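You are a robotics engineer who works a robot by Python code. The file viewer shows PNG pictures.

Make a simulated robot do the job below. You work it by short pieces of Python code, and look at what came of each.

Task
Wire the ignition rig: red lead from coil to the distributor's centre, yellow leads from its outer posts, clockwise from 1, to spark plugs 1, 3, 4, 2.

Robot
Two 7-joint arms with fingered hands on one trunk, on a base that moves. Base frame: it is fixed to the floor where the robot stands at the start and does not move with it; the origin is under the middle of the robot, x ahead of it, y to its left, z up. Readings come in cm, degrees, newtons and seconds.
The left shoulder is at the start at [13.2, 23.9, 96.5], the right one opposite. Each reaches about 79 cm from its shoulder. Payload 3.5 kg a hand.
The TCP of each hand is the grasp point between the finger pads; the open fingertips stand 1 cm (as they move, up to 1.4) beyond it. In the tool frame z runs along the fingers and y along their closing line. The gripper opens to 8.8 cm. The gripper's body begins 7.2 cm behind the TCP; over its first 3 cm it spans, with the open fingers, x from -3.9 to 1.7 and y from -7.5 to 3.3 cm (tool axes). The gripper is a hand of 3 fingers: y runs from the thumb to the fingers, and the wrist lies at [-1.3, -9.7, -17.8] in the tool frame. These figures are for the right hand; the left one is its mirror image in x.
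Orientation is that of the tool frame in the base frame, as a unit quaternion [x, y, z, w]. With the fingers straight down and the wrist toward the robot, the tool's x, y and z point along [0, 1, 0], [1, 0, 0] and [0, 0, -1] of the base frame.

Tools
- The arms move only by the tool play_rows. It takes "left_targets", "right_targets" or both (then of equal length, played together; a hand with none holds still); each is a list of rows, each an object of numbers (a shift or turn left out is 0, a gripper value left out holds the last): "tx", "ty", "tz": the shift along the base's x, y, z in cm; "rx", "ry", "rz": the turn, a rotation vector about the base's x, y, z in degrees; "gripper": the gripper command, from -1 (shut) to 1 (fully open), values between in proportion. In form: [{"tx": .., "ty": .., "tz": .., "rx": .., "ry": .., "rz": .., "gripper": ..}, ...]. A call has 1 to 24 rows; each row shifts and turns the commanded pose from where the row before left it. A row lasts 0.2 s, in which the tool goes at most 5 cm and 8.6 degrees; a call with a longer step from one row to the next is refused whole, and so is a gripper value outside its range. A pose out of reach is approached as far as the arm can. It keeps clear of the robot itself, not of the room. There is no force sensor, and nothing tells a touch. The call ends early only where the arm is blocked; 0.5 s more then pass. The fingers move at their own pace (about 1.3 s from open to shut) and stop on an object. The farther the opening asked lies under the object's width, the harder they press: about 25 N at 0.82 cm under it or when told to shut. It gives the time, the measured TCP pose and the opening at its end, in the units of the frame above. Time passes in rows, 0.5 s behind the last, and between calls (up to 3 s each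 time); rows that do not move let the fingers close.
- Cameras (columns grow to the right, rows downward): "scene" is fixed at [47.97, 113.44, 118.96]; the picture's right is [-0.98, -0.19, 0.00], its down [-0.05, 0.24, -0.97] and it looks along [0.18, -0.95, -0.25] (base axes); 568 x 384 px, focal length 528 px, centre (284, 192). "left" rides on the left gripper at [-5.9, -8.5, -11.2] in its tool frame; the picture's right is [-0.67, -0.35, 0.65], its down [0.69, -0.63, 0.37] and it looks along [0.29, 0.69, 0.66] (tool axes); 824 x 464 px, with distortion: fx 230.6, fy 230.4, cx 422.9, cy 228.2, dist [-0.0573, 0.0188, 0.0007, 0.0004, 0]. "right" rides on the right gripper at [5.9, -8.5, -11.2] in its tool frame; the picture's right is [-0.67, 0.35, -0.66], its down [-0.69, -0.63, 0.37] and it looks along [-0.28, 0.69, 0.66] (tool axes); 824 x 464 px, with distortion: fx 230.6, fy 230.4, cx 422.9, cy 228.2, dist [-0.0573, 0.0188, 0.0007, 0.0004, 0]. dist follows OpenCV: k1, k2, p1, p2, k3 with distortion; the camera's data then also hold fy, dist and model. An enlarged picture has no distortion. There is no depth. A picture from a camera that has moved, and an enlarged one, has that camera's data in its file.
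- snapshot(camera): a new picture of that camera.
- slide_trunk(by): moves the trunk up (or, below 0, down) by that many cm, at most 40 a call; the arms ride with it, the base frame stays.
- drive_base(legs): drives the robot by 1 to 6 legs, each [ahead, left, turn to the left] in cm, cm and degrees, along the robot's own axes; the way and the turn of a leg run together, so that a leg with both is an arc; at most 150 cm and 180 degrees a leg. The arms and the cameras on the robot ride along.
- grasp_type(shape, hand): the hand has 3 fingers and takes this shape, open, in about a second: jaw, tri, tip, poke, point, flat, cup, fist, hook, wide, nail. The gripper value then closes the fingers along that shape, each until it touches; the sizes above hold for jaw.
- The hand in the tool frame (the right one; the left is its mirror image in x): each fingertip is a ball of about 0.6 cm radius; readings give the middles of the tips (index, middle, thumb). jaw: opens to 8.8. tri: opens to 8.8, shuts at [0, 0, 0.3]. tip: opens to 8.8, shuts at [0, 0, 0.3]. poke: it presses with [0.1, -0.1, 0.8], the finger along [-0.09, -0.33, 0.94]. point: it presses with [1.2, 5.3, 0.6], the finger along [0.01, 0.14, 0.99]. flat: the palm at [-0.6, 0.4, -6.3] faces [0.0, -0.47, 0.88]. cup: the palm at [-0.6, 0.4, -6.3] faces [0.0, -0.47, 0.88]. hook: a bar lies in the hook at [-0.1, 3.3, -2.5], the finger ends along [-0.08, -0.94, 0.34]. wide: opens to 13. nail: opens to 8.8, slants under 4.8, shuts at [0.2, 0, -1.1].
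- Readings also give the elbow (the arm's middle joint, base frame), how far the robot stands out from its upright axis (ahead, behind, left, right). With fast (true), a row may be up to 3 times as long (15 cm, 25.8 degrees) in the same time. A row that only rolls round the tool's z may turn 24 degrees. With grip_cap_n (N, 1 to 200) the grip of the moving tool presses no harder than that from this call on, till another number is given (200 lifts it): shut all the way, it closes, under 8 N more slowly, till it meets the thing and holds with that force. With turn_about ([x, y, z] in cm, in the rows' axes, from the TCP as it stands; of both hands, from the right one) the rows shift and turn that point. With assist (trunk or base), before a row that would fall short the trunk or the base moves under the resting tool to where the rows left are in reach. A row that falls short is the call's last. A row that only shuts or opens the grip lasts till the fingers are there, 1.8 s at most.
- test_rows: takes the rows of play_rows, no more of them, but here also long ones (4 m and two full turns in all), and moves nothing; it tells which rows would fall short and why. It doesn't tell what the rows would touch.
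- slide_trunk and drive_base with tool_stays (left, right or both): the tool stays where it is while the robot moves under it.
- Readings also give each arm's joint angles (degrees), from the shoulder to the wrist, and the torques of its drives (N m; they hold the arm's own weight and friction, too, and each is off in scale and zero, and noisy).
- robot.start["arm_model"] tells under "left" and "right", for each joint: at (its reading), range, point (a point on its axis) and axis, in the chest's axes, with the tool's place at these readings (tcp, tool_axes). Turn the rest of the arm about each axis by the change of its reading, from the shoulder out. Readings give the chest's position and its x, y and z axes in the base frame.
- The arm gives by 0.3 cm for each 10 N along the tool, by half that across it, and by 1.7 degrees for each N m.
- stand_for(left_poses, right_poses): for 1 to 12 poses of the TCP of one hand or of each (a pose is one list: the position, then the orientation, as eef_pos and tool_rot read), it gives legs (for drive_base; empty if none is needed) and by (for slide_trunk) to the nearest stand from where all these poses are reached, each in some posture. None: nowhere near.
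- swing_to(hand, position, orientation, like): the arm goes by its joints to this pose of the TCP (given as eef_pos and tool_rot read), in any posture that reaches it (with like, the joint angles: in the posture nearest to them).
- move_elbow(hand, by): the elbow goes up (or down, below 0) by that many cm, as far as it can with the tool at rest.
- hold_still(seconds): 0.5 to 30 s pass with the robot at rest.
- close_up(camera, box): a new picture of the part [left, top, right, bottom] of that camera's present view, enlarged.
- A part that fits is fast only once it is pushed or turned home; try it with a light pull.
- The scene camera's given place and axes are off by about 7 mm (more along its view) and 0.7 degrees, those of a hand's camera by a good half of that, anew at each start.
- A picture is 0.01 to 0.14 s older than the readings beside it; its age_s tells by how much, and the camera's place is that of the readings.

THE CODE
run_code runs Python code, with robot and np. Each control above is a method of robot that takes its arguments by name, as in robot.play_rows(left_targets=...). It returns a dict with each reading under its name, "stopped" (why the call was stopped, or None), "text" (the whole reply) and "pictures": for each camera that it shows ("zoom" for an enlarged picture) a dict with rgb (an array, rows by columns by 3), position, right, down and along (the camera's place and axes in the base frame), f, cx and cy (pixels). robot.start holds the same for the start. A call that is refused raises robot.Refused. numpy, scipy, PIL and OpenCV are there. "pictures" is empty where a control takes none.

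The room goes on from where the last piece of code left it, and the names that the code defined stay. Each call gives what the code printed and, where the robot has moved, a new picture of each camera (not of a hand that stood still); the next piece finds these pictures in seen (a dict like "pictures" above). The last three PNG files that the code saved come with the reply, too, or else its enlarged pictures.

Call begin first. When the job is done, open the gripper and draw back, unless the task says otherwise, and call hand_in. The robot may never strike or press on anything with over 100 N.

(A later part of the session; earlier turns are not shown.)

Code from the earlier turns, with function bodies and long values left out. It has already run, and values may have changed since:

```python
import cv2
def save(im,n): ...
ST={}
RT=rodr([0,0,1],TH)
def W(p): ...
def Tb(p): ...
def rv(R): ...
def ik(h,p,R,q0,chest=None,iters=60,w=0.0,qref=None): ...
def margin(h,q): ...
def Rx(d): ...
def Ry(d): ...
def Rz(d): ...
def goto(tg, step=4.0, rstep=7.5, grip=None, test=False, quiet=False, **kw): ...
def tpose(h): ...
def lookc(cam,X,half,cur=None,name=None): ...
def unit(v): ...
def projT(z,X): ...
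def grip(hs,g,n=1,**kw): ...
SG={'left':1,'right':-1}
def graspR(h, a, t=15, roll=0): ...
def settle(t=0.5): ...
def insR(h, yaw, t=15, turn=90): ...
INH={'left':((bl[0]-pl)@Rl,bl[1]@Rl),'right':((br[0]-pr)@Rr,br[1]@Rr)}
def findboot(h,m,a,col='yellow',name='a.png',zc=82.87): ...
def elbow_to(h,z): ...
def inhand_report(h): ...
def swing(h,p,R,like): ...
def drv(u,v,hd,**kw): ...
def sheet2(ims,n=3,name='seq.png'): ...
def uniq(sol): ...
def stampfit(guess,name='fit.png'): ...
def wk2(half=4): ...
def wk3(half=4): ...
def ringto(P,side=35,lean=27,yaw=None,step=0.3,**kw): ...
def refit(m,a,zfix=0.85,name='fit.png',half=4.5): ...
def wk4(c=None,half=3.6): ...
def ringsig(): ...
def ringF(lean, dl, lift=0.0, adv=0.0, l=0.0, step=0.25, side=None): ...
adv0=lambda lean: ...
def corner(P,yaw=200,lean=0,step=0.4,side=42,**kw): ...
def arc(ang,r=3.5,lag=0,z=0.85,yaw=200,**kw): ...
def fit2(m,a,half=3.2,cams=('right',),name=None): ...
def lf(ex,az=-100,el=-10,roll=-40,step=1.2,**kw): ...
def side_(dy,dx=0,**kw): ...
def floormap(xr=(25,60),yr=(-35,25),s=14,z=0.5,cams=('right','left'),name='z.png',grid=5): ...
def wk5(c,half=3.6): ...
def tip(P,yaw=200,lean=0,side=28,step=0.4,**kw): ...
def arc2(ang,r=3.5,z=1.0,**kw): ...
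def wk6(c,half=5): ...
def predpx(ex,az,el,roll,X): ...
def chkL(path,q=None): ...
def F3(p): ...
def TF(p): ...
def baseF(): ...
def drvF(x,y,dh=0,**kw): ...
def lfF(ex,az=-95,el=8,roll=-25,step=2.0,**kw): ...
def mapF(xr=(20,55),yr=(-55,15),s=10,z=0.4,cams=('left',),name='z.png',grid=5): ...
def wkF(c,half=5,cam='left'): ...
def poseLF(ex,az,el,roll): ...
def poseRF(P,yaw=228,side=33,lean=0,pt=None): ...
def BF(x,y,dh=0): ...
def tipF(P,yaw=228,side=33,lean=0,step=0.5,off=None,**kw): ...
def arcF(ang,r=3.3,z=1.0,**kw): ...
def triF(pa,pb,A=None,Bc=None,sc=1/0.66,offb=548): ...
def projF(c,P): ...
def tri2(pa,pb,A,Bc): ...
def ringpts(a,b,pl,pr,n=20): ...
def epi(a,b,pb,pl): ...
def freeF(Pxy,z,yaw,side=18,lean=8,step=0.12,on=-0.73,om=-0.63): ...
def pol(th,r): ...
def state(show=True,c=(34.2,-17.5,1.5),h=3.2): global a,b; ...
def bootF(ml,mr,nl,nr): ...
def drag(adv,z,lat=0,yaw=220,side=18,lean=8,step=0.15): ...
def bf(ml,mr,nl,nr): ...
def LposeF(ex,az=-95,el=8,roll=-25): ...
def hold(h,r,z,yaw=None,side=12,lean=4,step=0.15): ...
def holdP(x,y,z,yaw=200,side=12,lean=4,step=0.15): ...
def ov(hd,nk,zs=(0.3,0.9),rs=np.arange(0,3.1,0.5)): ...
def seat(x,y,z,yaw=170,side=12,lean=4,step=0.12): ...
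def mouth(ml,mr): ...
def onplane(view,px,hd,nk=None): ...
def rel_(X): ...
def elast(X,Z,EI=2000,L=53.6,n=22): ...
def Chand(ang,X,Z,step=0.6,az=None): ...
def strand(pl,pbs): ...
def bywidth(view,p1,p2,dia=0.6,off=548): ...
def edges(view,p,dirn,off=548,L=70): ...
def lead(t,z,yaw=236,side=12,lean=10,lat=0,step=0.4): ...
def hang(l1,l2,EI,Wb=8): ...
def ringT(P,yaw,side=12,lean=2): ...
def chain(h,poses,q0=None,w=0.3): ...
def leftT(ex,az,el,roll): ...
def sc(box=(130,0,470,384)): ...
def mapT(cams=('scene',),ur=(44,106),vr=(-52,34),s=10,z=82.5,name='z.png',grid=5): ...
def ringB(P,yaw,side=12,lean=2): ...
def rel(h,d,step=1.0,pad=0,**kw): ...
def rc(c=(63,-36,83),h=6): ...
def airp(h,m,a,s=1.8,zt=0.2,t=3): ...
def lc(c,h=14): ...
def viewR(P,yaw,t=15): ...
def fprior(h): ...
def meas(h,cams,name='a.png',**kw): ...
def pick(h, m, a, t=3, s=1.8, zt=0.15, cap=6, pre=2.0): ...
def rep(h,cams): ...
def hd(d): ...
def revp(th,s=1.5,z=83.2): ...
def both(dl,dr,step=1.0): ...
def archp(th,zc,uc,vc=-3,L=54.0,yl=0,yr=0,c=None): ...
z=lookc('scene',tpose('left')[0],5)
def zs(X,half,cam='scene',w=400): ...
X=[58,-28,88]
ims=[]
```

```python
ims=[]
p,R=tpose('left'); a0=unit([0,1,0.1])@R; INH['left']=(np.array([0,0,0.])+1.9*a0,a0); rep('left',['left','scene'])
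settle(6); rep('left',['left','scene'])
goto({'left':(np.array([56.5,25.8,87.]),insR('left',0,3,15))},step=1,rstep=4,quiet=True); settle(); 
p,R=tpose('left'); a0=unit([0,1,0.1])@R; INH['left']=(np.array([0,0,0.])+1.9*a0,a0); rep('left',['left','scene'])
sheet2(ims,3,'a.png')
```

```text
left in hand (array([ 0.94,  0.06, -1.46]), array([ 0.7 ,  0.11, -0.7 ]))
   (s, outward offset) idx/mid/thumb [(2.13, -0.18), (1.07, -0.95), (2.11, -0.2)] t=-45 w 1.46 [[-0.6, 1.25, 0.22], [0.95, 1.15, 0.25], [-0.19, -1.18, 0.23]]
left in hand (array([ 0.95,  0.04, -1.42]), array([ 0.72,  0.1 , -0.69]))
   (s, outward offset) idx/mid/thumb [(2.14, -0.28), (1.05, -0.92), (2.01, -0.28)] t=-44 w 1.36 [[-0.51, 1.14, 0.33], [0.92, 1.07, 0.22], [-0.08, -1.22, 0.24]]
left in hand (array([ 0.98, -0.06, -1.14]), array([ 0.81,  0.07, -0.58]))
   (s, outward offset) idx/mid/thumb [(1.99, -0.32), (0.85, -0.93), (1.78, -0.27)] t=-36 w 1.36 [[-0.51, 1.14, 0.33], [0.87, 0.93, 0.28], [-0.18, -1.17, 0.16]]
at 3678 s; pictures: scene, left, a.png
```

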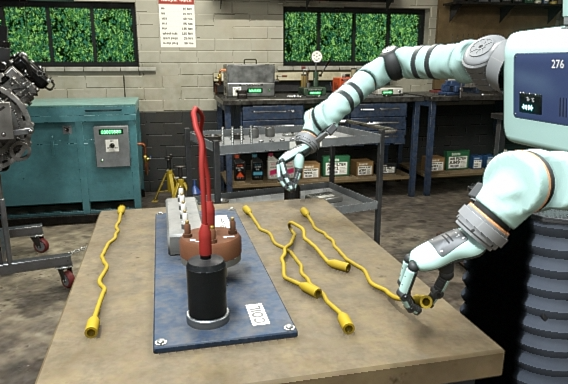

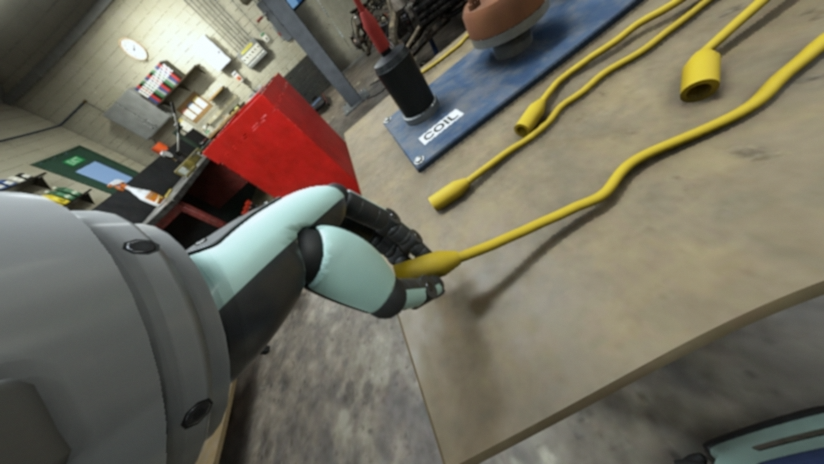

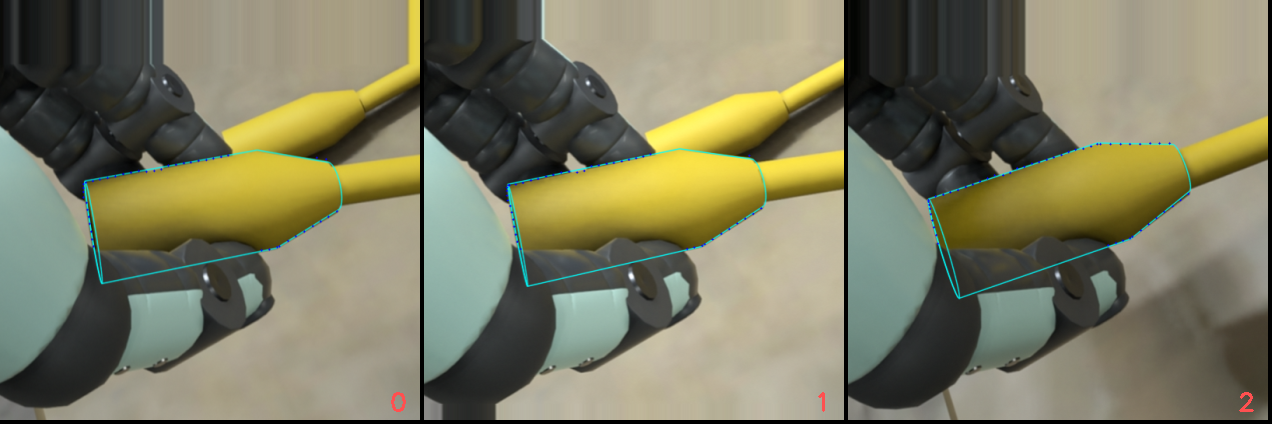

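```python
goto({'left':(np.array([56,26,84.5]),insR('left',0,3,0))},step=0.7,rstep=3,quiet=True)
goto({'left':(np.array([56,26,83.15]),insR('left',0,0,0))},step=0.4,rstep=3,quiet=True); settle()
grip('left',-0.55,2); grip('left',-0.35,2); settle()
goto({'left':(np.array([56,26,87.5]),insR('left',0,3,0))},step=1,quiet=True); settle()
mL,aL=findboot('left',[56,28,82.87],[0,1,0],name='a.png')
```

```text
mouth [55.89 27.5  82.85] axis [-0.005, 1.0, 0.003] n [69] med 0.008 sd [0.01, 0.012, 0.016, 0.004, 0.006] 
  on table [55.88 27.49 82.87]
at 3689 s; pictures: scene, left, a.png
```

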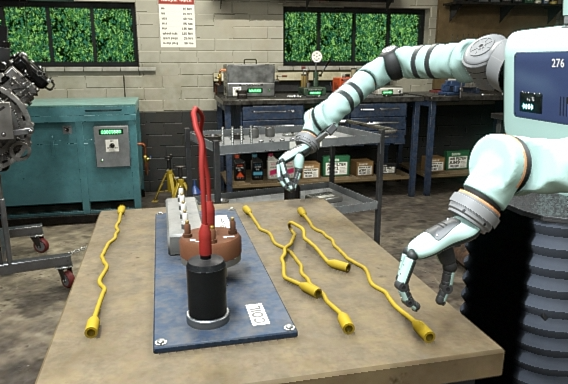

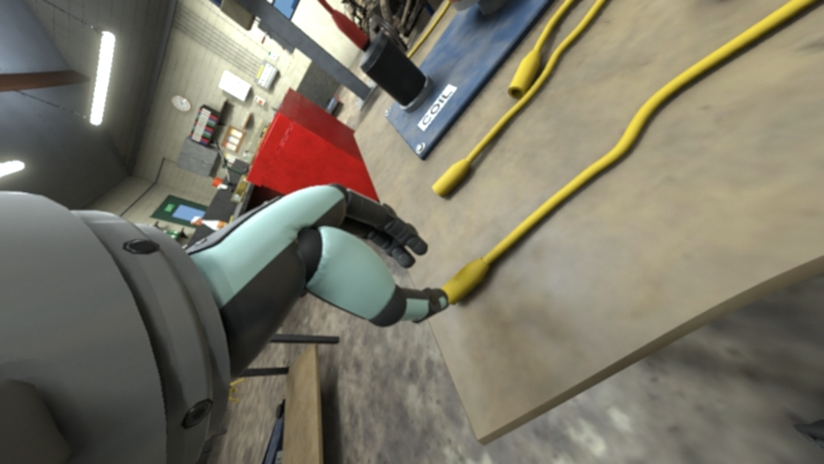

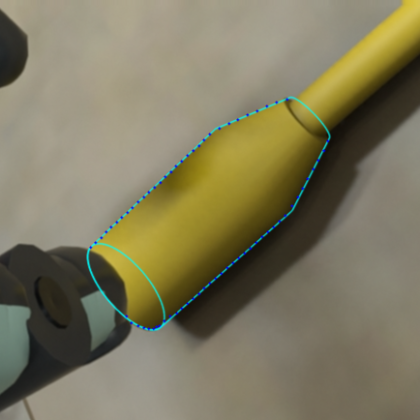

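```python
pick('left',mL,aL,t=0,s=1.7,zt=0.22,cap=10)
neck=mL-4.23*aL
def flatp(h,th,nk,dz=0.15,roll=0):
    R=graspR(h,hd(th),0); m,a=INH[h]; return np.array(nk)+[0,0,dz]-R@(m-4.23*a),R
chain('left',[flatp('left',th,neck) for th in range(90,185,15)])
ims=[]
for th in (100,110,120): goto({'left':flatp('left',th,neck)},step=1,rstep=4,quiet=True)
settle(); print(ST['left_fingertips'])
mapT(('left',),ur=(44,74),vr=(-20,34),s=14,z=82.5,name='a.png')
```

```text
err [ 0.03  0.12 -0.08]
w 1.9 [[-0.46, 1.31, 0.24], [0.83, 1.37, 0.29], [-0.02, -1.16, 0.11]] INH (array([1.41, 0.05, 0.02]), array([ 1.  ,  0.01, -0.  ]))
[56. 26. 83.] [29, 65, -40, 111, 53, -70, 74] 0.0 m 33
[55. 26. 83.] [24, 55, -30, 114, 50, -90, 89] 0.0 m 30
[54. 26. 83.] [16, 28, -11, 114, 39, -113, 87] 0.0 m 30
[54. 25. 83.] [17, -3, 6, 113, 9, -114, 72] 0.0 m 20
[53. 25. 83.] [20, -10, 9, 109, -3, -117, 83] 0.0 m 13
[53. 24. 83.] [25, -17, 13, 105, -14, -120, 95] 0.0 m 6
[53. 23. 83.] [31, -22, 21, 99, -22, -124, 108] 0.5 m 1
[[-0.36, 1.27, 0.16], [0.83, 1.37, 0.29], [-0.02, -1.16, 0.11]]
at 3701 s; pictures: scene, left, a.png
```

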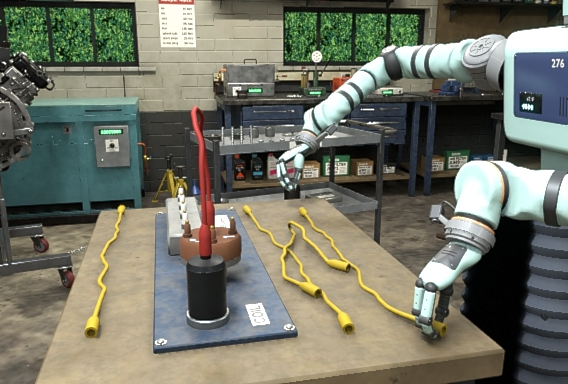

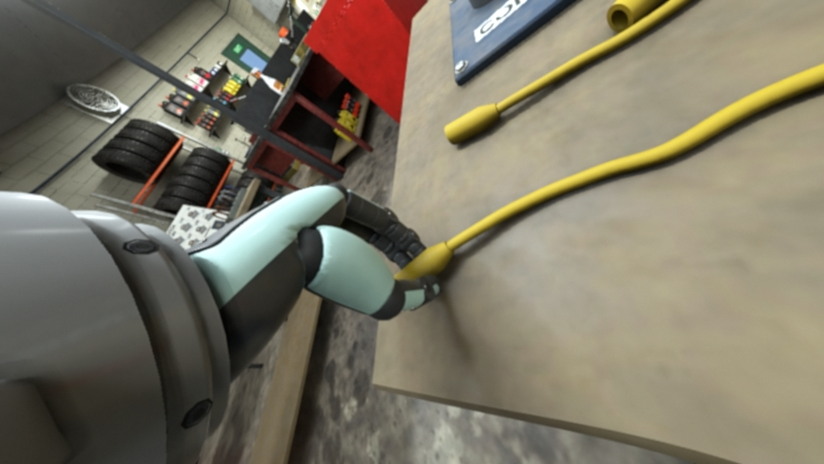

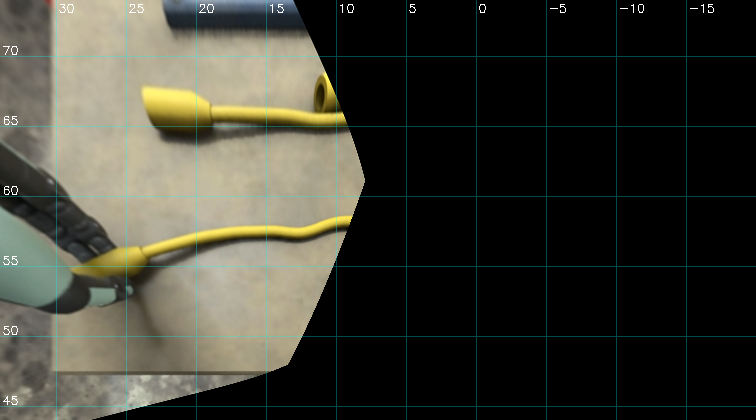

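```python
for th in (110,100,90): goto({'left':flatp('left',th,neck)},step=1,rstep=4,quiet=True)
settle(); ims=[]
rep('left',['left','scene'])
grip('left',-1,4,grip_cap_n=25); rep('left',['left','scene'])
rel('left',[0,-0.2,3],step=0.5); settle(); rep('left',['left','scene'])
rel('left',[0,-0.4,3],step=0.5); settle(); rep('left',['left','scene'])
settle(5); rep('left',['left','scene'])
sheet2(ims,3,'a.png')
```

```text
left in hand (array([ 2.03, -0.  , -0.31]), array([ 1.  ,  0.04, -0.04]))
   (s, outward offset) idx/mid/thumb [(2.45, -0.47), (0.97, -0.64), (2.11, -0.34)] t=-2 w 1.63 [[-0.45, 1.28, 0.26], [1.03, 1.44, 0.37], [-0.02, -1.16, 0.11]]
left in hand (array([ 2.78,  0.04, -2.51]), array([ 0.56, -0.01, -0.83]))
   (s, outward offset) idx/mid/thumb [(4.16, 0.66), (3.4, -0.02), (3.81, 0.42)] t=-56 w 0.65 [[-0.52, 1.14, 0.28], [0.9, 0.63, 0.33], [0.01, -0.82, 0.23]]
left in hand (array([ 0.33,  0.19, -2.01]), array([-0.97,  0.02, -0.26]))
   (s, outward offset) idx/mid/thumb [(-0.3, -2.24), (0.95, -1.81), (0.15, -1.89)] t=-15 w 0.02 [[-0.56, 0.67, 0.15], [0.75, -0.28, 0.05], [-0.04, 0.09, -0.08]]
left in hand (array([-3.7 ,  0.34, -0.71]), array([-0.43,  0.01, -0.9 ]))
   (s, outward offset) idx/mid/thumb [(2.32, 1.01), (2.66, 1.67), (2.25, 1.27)] t=-64 w 0.02 [[-0.57, 0.75, 0.37], [0.93, -0.44, 0.02], [-0.07, 0.19, 0.04]]
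left in hand (array([-3.76,  0.69, -0.31]), array([-0.78,  0.09, -0.62]))
   (s, outward offset) idx/mid/thumb [(2.9, 1.12), (3.96, 2.12), (3.14, 1.59)] t=-38 w 0.02 [[-0.57, 0.75, 0.37], [0.93, -0.44, 0.02], [-0.07, 0.19, 0.04]]
at 3725 s; pictures: scene, left, a.png
```

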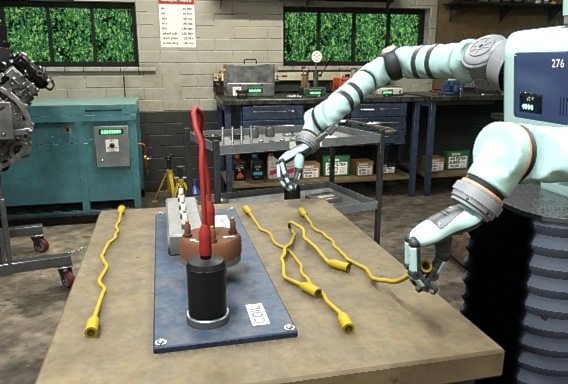

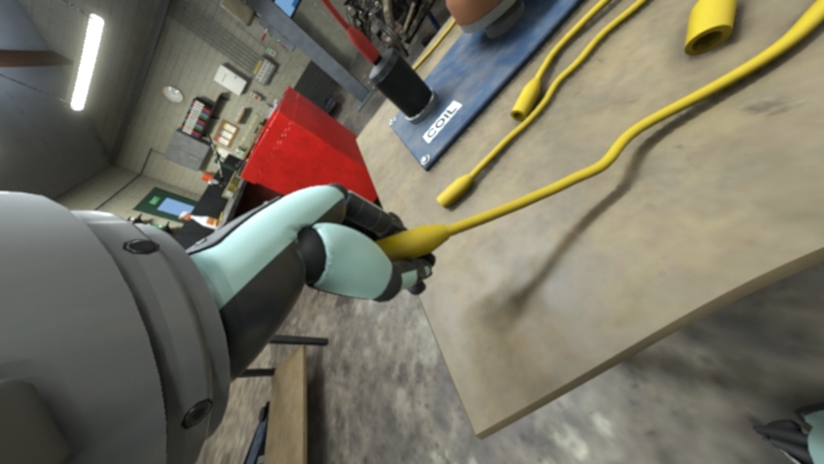

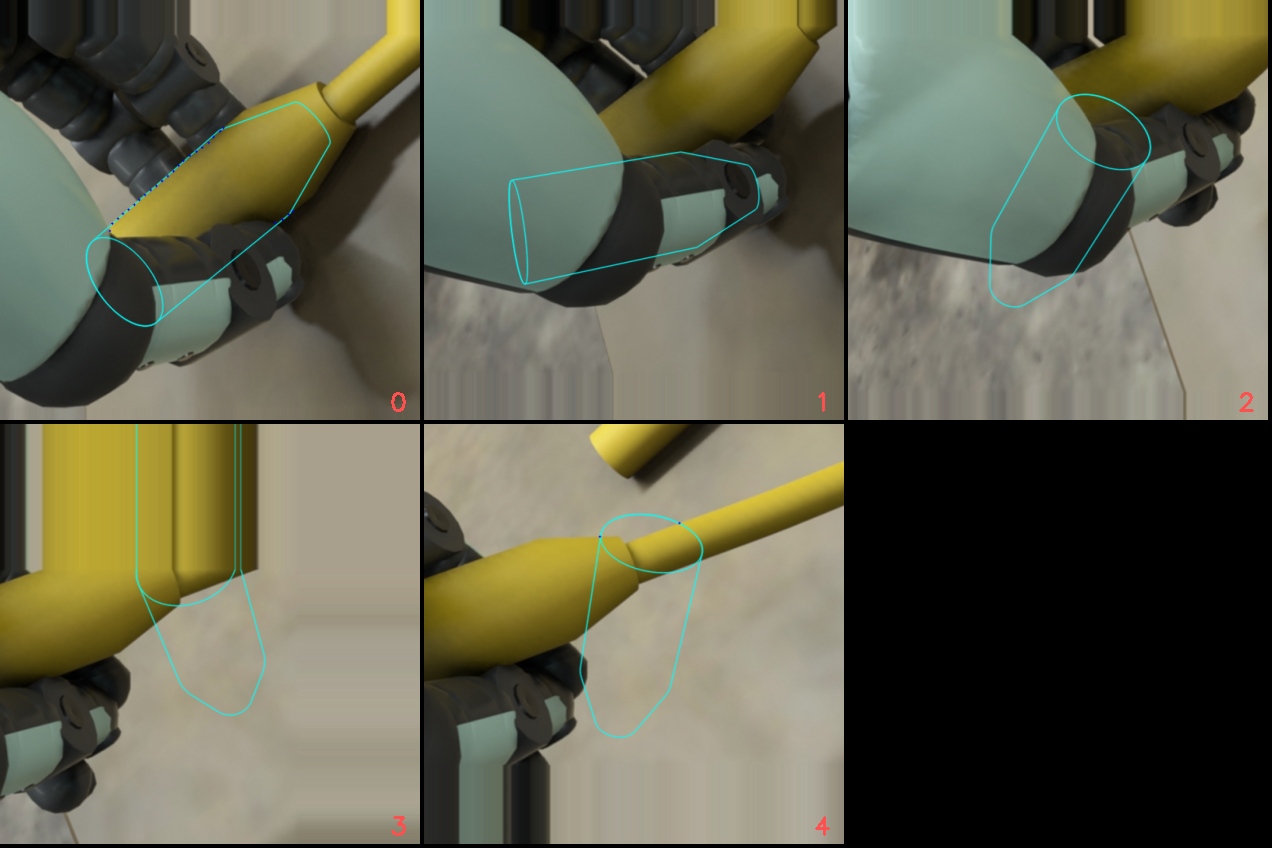

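```python
p,R=tpose('left'); print(p)
goto({'left':(np.array([p[0],p[1]+0.5,83.2]),R)},step=0.7,quiet=True); settle()
grip('left',-0.8,1,grip_cap_n=6)
for g in (-0.7,-0.6,-0.5,-0.3): grip('left',g,2)
settle()
goto({'left':(np.array([56,26,87.5]),insR('left',0,3,0))},step=1,quiet=True); settle()
mL,aL=findboot('left',[56,27.5,82.87],[0,1,0],name='a.png')
mapT(('scene',),ur=(44,76),vr=(-52,34),s=10,z=82.5,name='b.png')
```

```text
[55.76 25.54 88.94]
mouth [55.79 27.   82.88] axis [0.005, 1.0, -0.002] n [80] med 0.008 sd [0.01, 0.01, 0.015, 0.004, 0.006] 
  on table [55.8  27.01 82.87]
at 3739 s; pictures: scene, left, a.png, b.png
```

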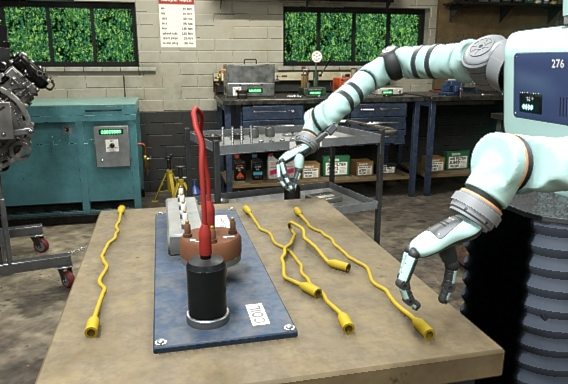

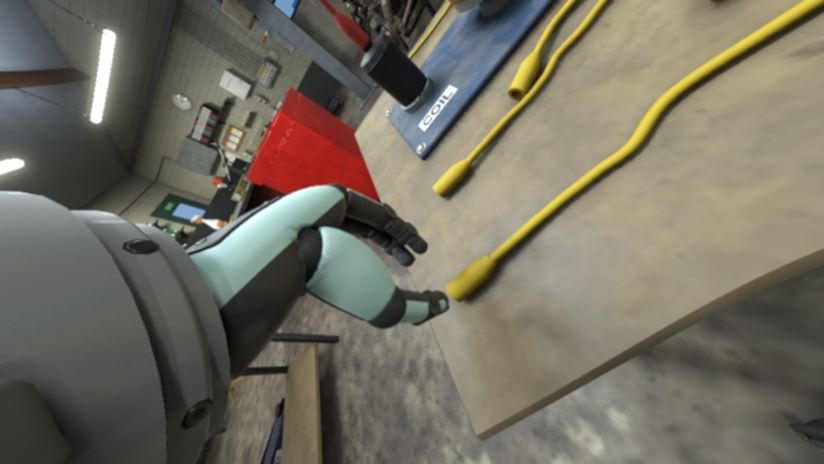

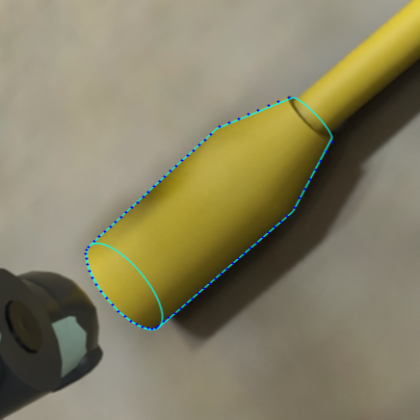

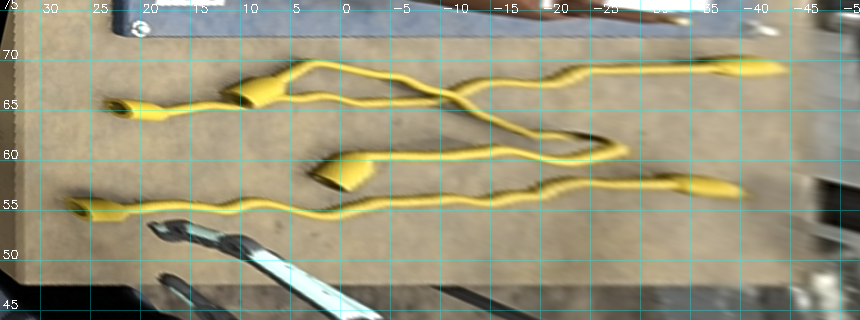

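```python
def rollR(h,th,ro,az=0): return Rz(az)@Rx(-SG[h]*th)@Ry(-ro)@graspR(h,[0,SG[h],0],0)
def rollp(h,P,th,ro,az=0): return np.array(P,float),rollR(h,th,ro,az)
pathL=[rollp('left',(55.8,25.3,83.2),0,0),rollp('left',(55.8,25.3,84.5),-3,25),rollp('left',(55.8,25.2,85.5),-5,45),rollp('left',(55.8,25,87),-5,60),rollp('left',(55.8,24.7,89),0,75),rollp('left',(55.8,24,91),15,85),rollp('left',(56,22,93),35,90),rollp('left',(56,19,95),60,90),rollp('left',(56,15,97),90,90)]
q=ST['left_joint angles']
for p,R in pathL:
    q,e,pts=ik('left',W(p),RT@R,q,w=0.3); print(p,q.round(),round(e,1),round(margin('left',q)),'elb',Tb(pts[3]).round(),'wr',Tb(pts[5]).round(),'cam',(p+R@np.array([-5.9,-8.5,-11.2])).round())
print(Tb(pts[0]),Tb(pts[1]))
```

```text
[55.8 25.3 83.2] [ 30.  64. -40. 112.  53. -71.  75.] 0.0 32 elb [ 25.  45. 105.] wr [ 46.  27. 101.] cam [47. 19. 94.]
[55.8 25.3 84.5] [  6.  47. -21. 119.  13. -58.  66.] 0.0 25 elb [15. 42. 96.] wr [40. 26. 97.] cam [43. 19. 91.]
[55.8 25.2 85.5] [ -5.  31. -12. 116. -24. -30.  62.] 0.0 28 elb [ 9. 35. 91.] wr [36. 26. 91.] cam [42. 19. 87.]
[55.8 25.  87. ] [ -8.   9.   2. 110. -46.   3.  49.] 0.0 32 elb [ 7. 25. 88.] wr [36. 26. 88.] cam [42. 19. 85.]
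[55.8 24.7 89. ] [ -7.   7.   3. 102.  -6.  27.   1.] 0.0 30 elb [ 8. 24. 87.] wr [36. 26. 84.] cam [43. 19. 84.]
[55.8 24.  91. ] [ -4.  15.  -9.  98.  27.  46. -26.] 0.0 38 elb [ 9. 27. 88.] wr [37. 23. 83.] cam [44. 16. 85.]
[56. 22. 93.] [  1.  18. -22. 100.  48.  64. -40.] 0.0 41 elb [12. 28. 88.] wr [38. 17. 84.] cam [45. 12. 89.]
[56. 19. 95.] [  4.  14. -28. 107.  65.  75. -47.] 0.0 37 elb [14. 26. 87.] wr [38. 11. 89.] cam [45.  9. 96.]
[56. 15. 97.] [  9.   5. -31. 114.  77.  89. -50.] 0.0 28 elb [16. 21. 87.] wr [38.  5. 96.] cam [ 45.   7. 103.]
[ 11.92  13.45 117.15] [ 12.25  20.18 117.14]
at 3739 s; pictures: none, as the robot has not moved
```

```python
def rep2(h,cams):
    # robust in-hand fit: start from the fingertip-based guess
    best=None; old=INH[h]
    try:
        meas(h,cams,verbose=False); inhand_report(h); im=cv2.cvtColor(cv2.imread('a.png'),cv2.COLOR_BGR2RGB)
        for i in range(im.shape[1]//420): ims.append(im[:,420*i:420*i+420])
    except Exception as ex: print('fit failed',ex,ST[h+'_gripper_width']); INH[h]=old
grip('left',-0.35,1)
pick('left',mL,aL,t=0,s=1.7,zt=0.3,cap=7); print(tpose('left')[0])
ims=[]
for x in pathL[1:3]: goto({'left':x},step=1,rstep=6,quiet=True)
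rep2('left',['left','scene'])
for x in pathL[3:5]: goto({'left':x},step=1,rstep=5,quiet=True)
rep2('left',['left','scene']); print(ST['left_joint angles'])
sheet2(ims,4,'a.png')
```

```text
err [-0.01 -0.01 -0.05]
w 1.44 [[-0.41, 1.12, 0.28], [0.84, 1.19, 0.32], [0.02, -1.35, 0.25]] INH (array([1.71, 0.  , 0.24]), array([ 1., -0., -0.]))
[55.79 25.3  83.11]
left in hand (array([ 1.46, -0.59, -0.22]), array([ 1.  , -0.02, -0.05]))
   (s, outward offset) idx/mid/thumb [(1.92, -0.41), (0.53, -0.5), (1.44, -0.4)] t=-3 w 1.39 [[-0.41, 1.12, 0.28], [0.99, 1.27, 0.31], [0.02, -1.35, 0.25]]
left in hand (array([ 1.85,  0.07, -0.19]), array([ 0.98,  0.17, -0.07]))
   (s, outward offset) idx/mid/thumb [(2.08, -0.32), (0.68, -0.45), (2.07, -0.29)] t=-4 w 1.38 [[-0.41, 1.12, 0.28], [0.99, 1.27, 0.31], [0.02, -1.35, 0.25]]
[2.6, 45.2, -33.7, 103.0, -86.0, -60.2, 151.7]
at 3754 s; pictures: scene, left, a.png
```

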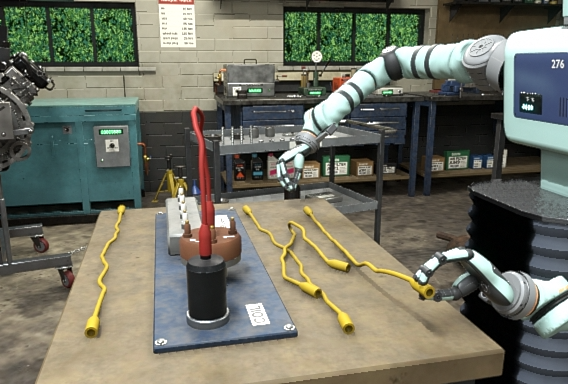

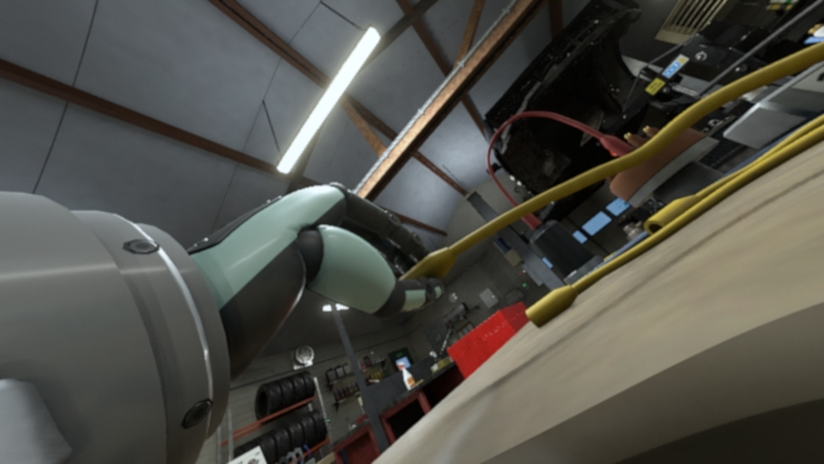

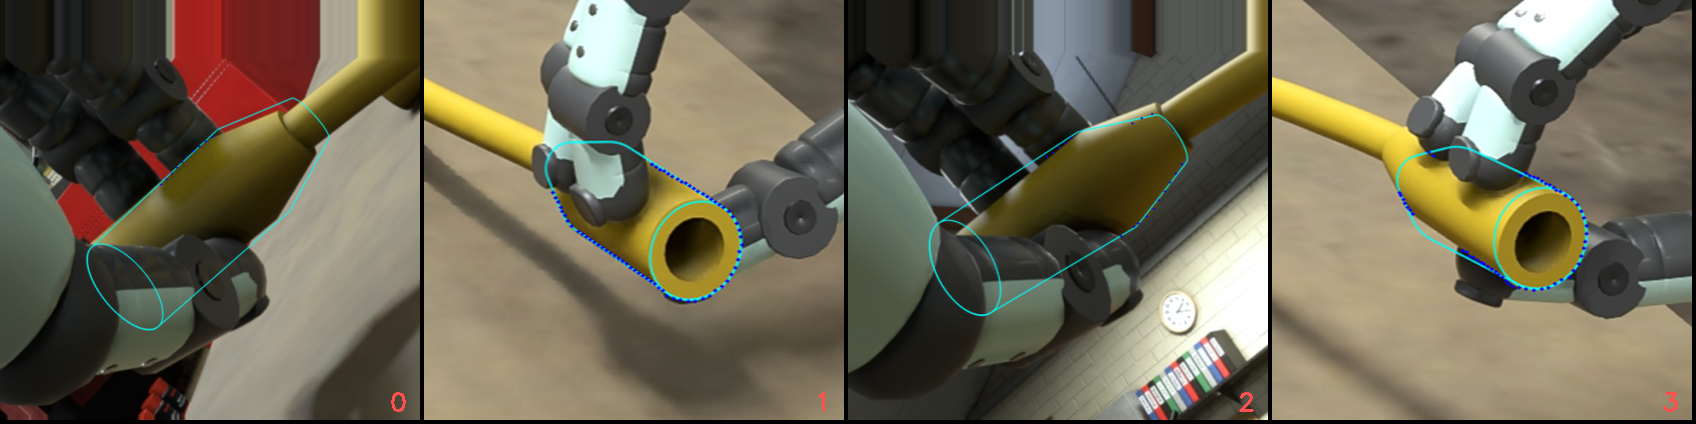

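```python
ims=[]
def sn(h):
    z=robot.snapshot(camera=h)['pictures'][h]['rgb']; x0=330 if h=='left' else 314; ims.append(cv2.resize(z[170:350,x0:x0+180],(400,400),interpolation=cv2.INTER_CUBIC))
for x in pathL[5:7]: goto({'left':x},step=1,rstep=5,quiet=True)
sn('left'); zs(tpose('left')[0],4); print(ST['left_fingertips'])
goto({'left':pathL[7]},step=1,rstep=5,quiet=True)
sn('left'); zs(tpose('left')[0],4); print(ST['left_fingertips'],ST['left_joint angles'])
sheet2(ims,4,'a.png')
```

```text
!! ['left hand out of reach, approached as far as the arm can: row 5 (row 5: joint 7 at its end (1 is at the shoulder); short by 0.4 cm and 4.0 degrees)']
STOPPED short
[[-0.46, 1.09, 0.3], [1.04, 1.21, 0.31], [0.0, -1.25, 0.17]]
[[-0.46, 1.09, 0.3], [1.04, 1.21, 0.31], [0.02, -1.48, 0.2]] [0.9, 7.3, -22.9, 108.3, -81.6, -66.5, 172.4]
at 3762 s; pictures: scene, left, a.png
```

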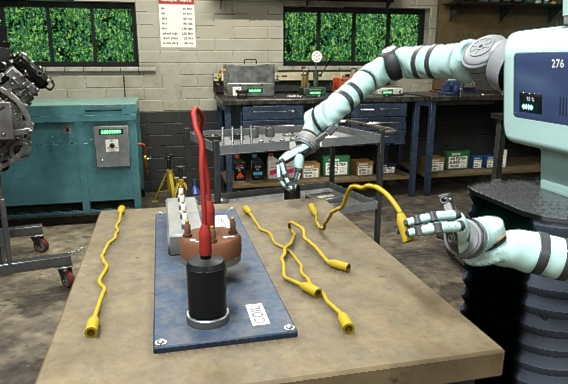

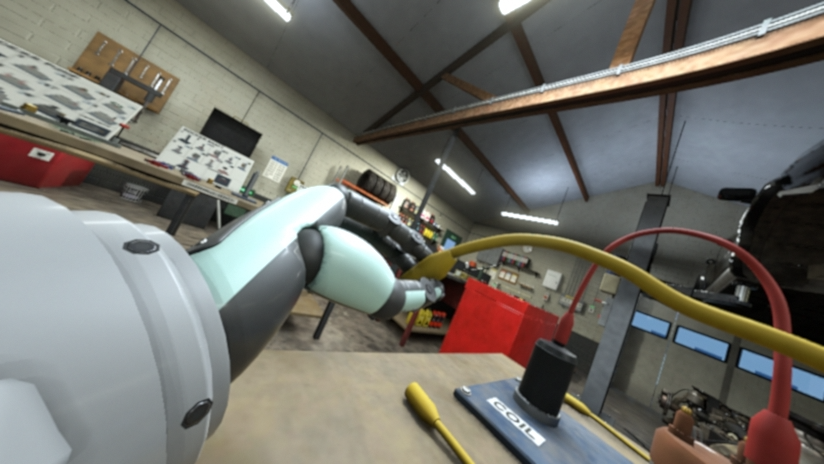

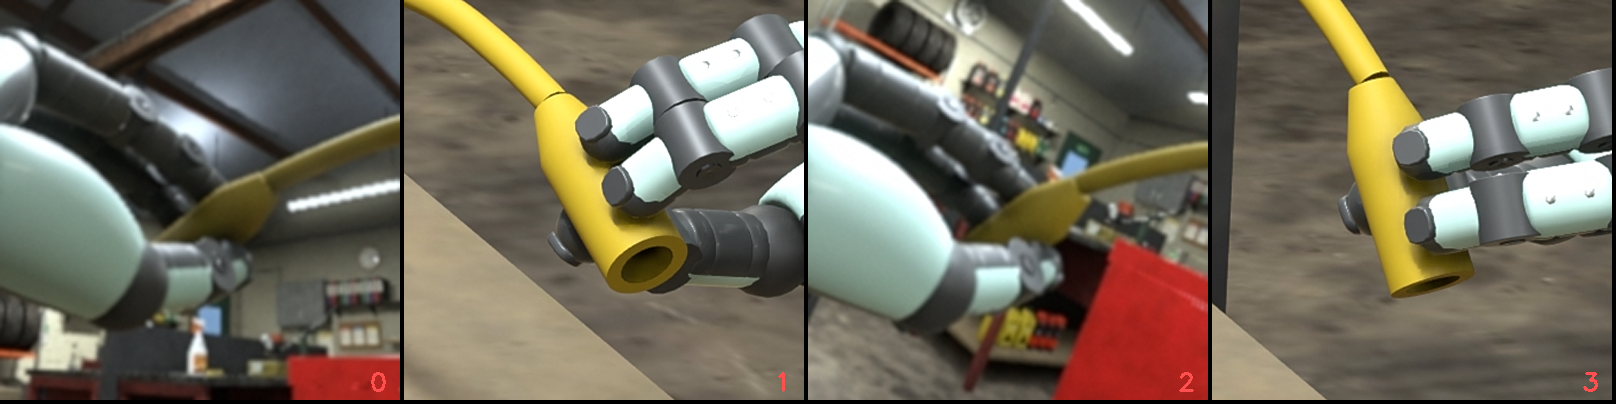

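```python
print(tpose('left')[0], np.degrees(np.linalg.norm(rv(tpose('left')[1]@pathL[7][1].T))))
def azp(P,th,tail=(57,-30)):
    az=-np.degrees(np.arctan2(P[0]-tail[0],P[1]-tail[1])); return rollp('left',P,th,90,az)
P2=[azp((62,17,97),65),azp((66,14,98),75),azp((70,11,99),85),azp((73,9,100),90)]
q=chain('left',P2)
chain('left',[(np.array([73,4.5,97.]),rollR('left',90,90,-38)),(np.array([73,4.5,93.]),rollR('left',90,90,-42))],q0=q)
```

```text
[55.79 18.87 95.12] 0.23541765559501507
[62. 17. 97.] [9, -1, -13, 103, -83, -49, 166] 0.0 m 6
[66. 14. 98.] [15, -10, -6, 99, -79, -39, 159] 0.0 m 13
[70. 11. 99.] [24, -19, 4, 94, -68, -30, 146] 0.0 m 4
[ 73.   9. 100.] [31, -21, 10, 89, -56, -28, 135] 0.0 m 2
[73.  4. 97.] [29, -16, 6, 85, -23, -18, 106] 0.0 m 7
[73.  4. 93.] [28, -13, 7, 79, -8, -9, 89] 0.0 m 10
at 3762 s; pictures: none, as the robot has not moved
```

```python
ims=[]
goto({'right':(np.array([62,-36,98.]),Rx(60)@graspR('right',[0,-1,0],3))},grip=-0.2,quiet=True)
goto({'right':viewR((69,-28,104),12)},quiet=True)
goto({'left':azp((58,18.5,97),65)},step=1,rstep=4)
drv(12.5,-8,0); p=tpose('left')[0]
goto({'left':azp(p,72)},step=1,rstep=4); sn('left'); zs(tpose('left')[0],4); print(ST['left_fingertips'])
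drv(17,-12,0); p=tpose('left')[0]
goto({'left':azp(p+[0,0,1],82)},step=1,rstep=4); sn('left'); zs(tpose('left')[0],4); print(ST['left_fingertips'])
sheet2(ims,4,'a.png')
```

```text
left at [58.06 18.48 97.08] err [ 0.06 -0.02  0.08] rot err 0.26 q [  5.   6. -21. 110. -75. -64. 168.] elb [14. 22. 87.] w 0.0
base [12.  -8.1  0.2] None
left at [62.29 14.54 97.17] err [ 0.   -0.02  0.  ] rot err 0.20 q [  3.   7. -20. 114. -68. -59. 166.] elb [18. 19. 87.] w 0.0
[[-0.5, 0.29, 0.31], [0.93, 0.22, 0.17], [0.05, -0.3, 0.26]]
base [ 16.9 -11.8  -0.3] None
left at [67.5  10.49 98.1 ] err [ 0.22  0.06 -0.05] rot err 0.33 q [  2.   8. -17. 120. -52. -54. 159.] elb [22. 15. 87.] w 0.0
[[-0.5, 0.29, 0.31], [0.93, 0.22, 0.17], [0.05, -0.3, 0.26]]
at 3774 s; pictures: scene, right, left, a.png
```

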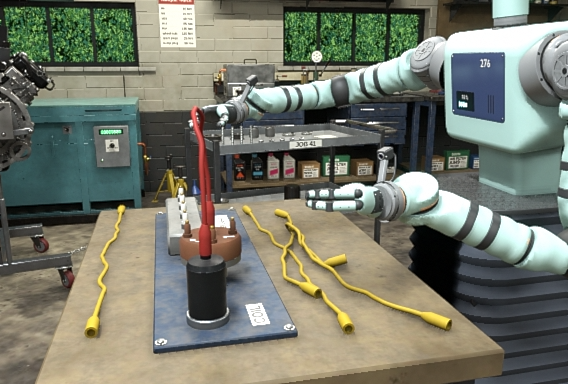

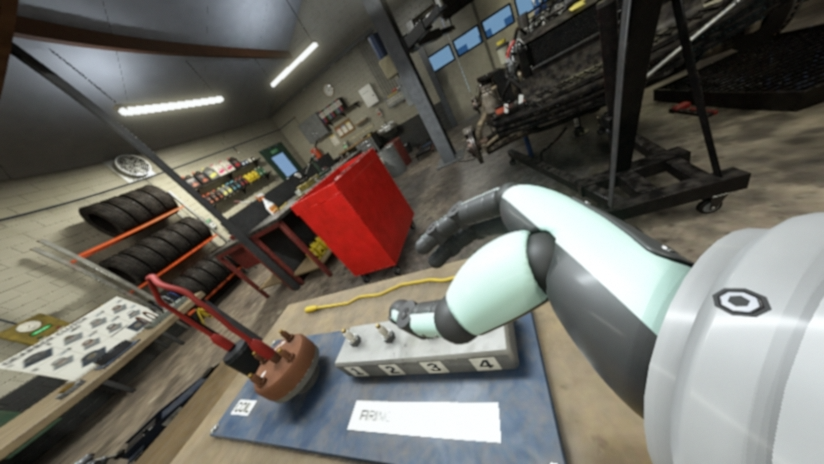

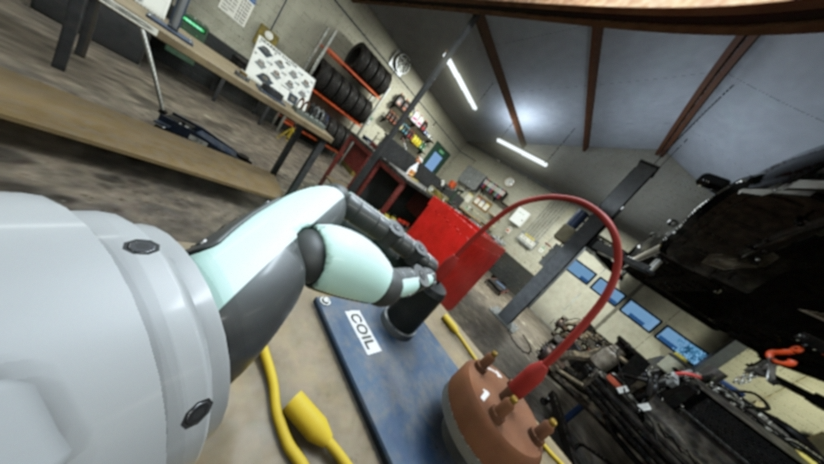

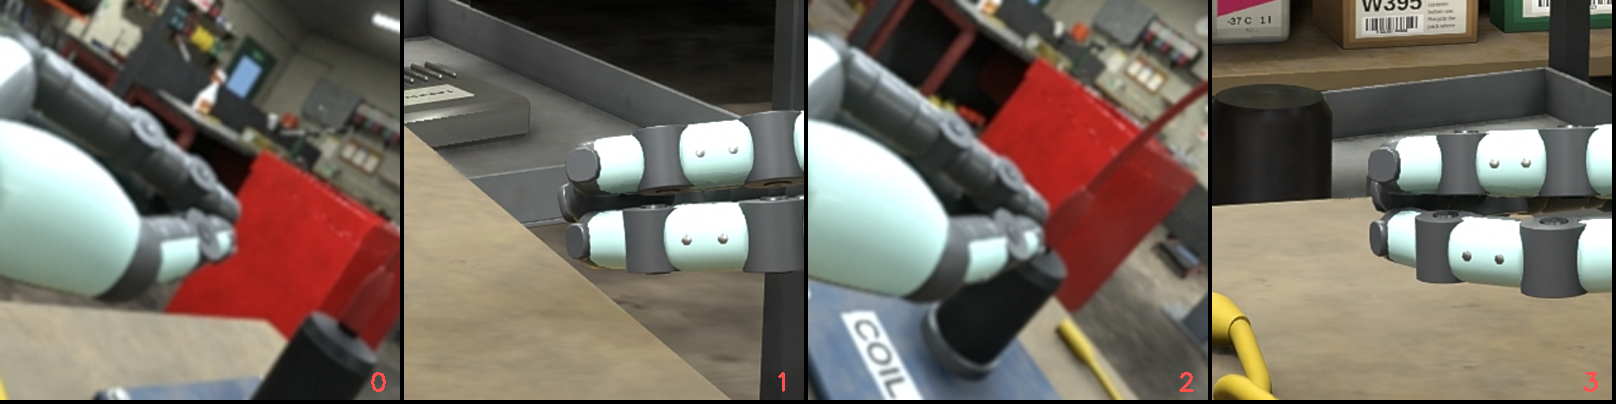

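```python
grip('left',-0.3,1)
P3=[(np.array([67,12,99.]),insR('left',45,3)),(np.array([66,14,99.]),insR('left',15,3)),(np.array([64,16,97.]),insR('left',0,3,50)),(np.array([62,16,94.]),insR('left',0,3,0))]
chain('left',P3)
for x in P3: goto({'left':x},quiet=True)
print(ST['left_joint angles'])
goto({'right':viewR((72,-30,103),12)},quiet=True)
goto({'right':(np.array([66,-26,98.]),insR('right',0,3,45))},quiet=True)
goto({'right':(np.array([62,-20,94.]),insR('right',0,3,0))}); settle()
mapT(('scene','left','right'),ur=(44,76),vr=(-52,34),s=12,z=82.6,name='b.png')
```

```text
[67. 12. 99.] [0, 9, 7, 125, 36, -38, 85] 0.0 m 19
[66. 14. 99.] [8, 20, 19, 108, 104, -62, 49] 0.0 m 36
[64. 16. 97.] [11, 53, 6, 111, 102, -70, 51] 0.0 m 33
[62. 16. 94.] [43, 79, -43, 129, 70, -85, 89] 0.0 m 15
[112.1, 83.3, -126.9, 130.5, 55.6, -55.8, 107.1]
!! ['right hand out of reach, approached as far as the arm can: row 3 (row 3: joint 3, 5 at its end (1 is at the shoulder); short by 1.1 cm and 7.0 degrees)']
STOPPED short
right at [ 64.75 -24.41  96.67] err [ 2.75 -4.41  2.67] rot err 32.86 q [ 129.   55. -147.  124.  164.   28.   -6.] elb [ 46. -48. 136.] w 3.57
at 3787 s; pictures: scene, right, left, b.png
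```

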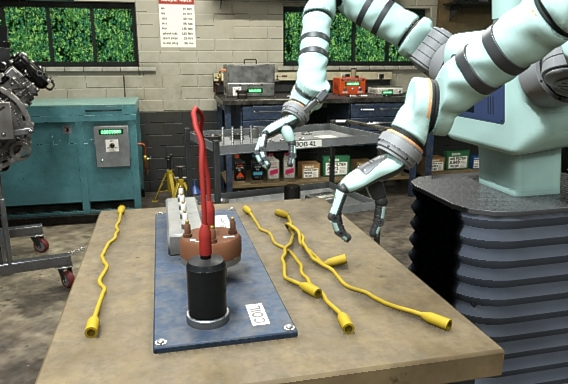

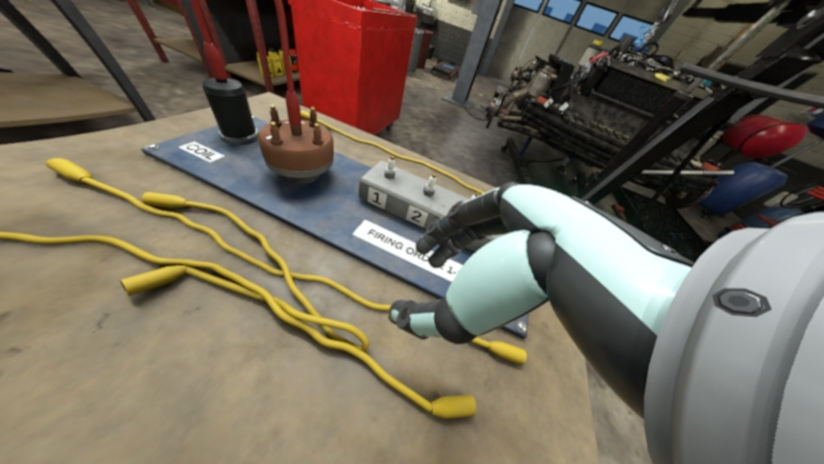

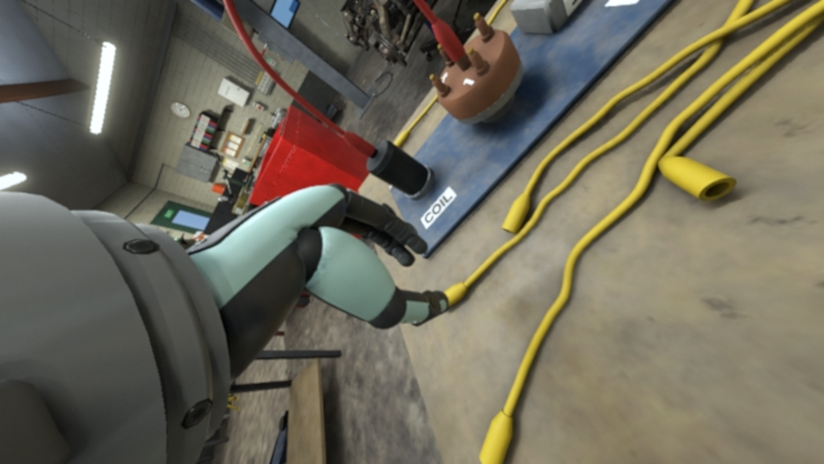

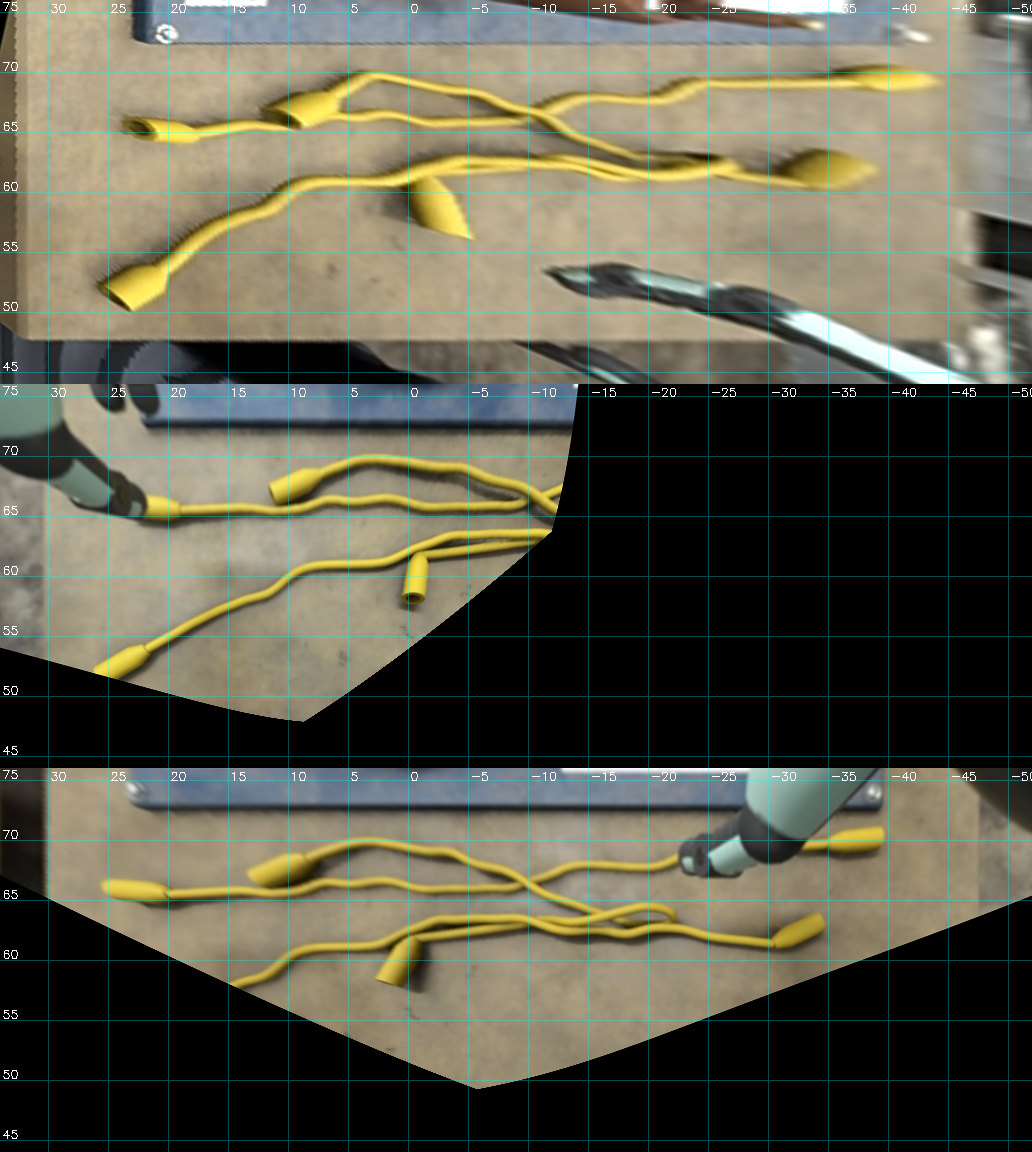

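```python
rel('right',[0,0,8],step=3); rel('left',[0,0,4],step=3)
drv(7,-2,0)
print(tpose('left')[0],tpose('right')[0])
swing('right',np.array([55,-22,104.]),insR('right',0,3,20),[25,50,-10,110,80,-80,65])
print(ST['left_joint angles'],Tb(ST['left_elbow']))
elbow_to('left',108)
```

```text
!! ['right hand out of reach, approached as far as the arm can: row 1 (row 1: joint 3, 5 at its end (1 is at the shoulder); short by 1.9 cm and 1.0 degrees)']
STOPPED short
base [ 7.3 -1.7  0.3] None
[51.87 26.09 98.17] [ 55.2  -14.55  97.3 ]
ik [  45.   59.  -18.  125.   91. -104.   93.] 0.0 [ 30.35 -48.97 107.24]
None [45.8, 62.1, -20.4, 125.0, 91.1, -100.3, 93.4] [ 54.99 -21.95 103.98] [ 29.89 -49.69 108.48]
[119.3, 87.1, -126.8, 132.0, 65.7, -57.4, 99.8] [ 26.62  45.84 130.73]
elbow None [ 24.94  48.1  107.73] [33.1, 68.1, -18.8, 130.8, 82.8, -106.4, 85.6]
at 3795 s; pictures: scene, right, left
```

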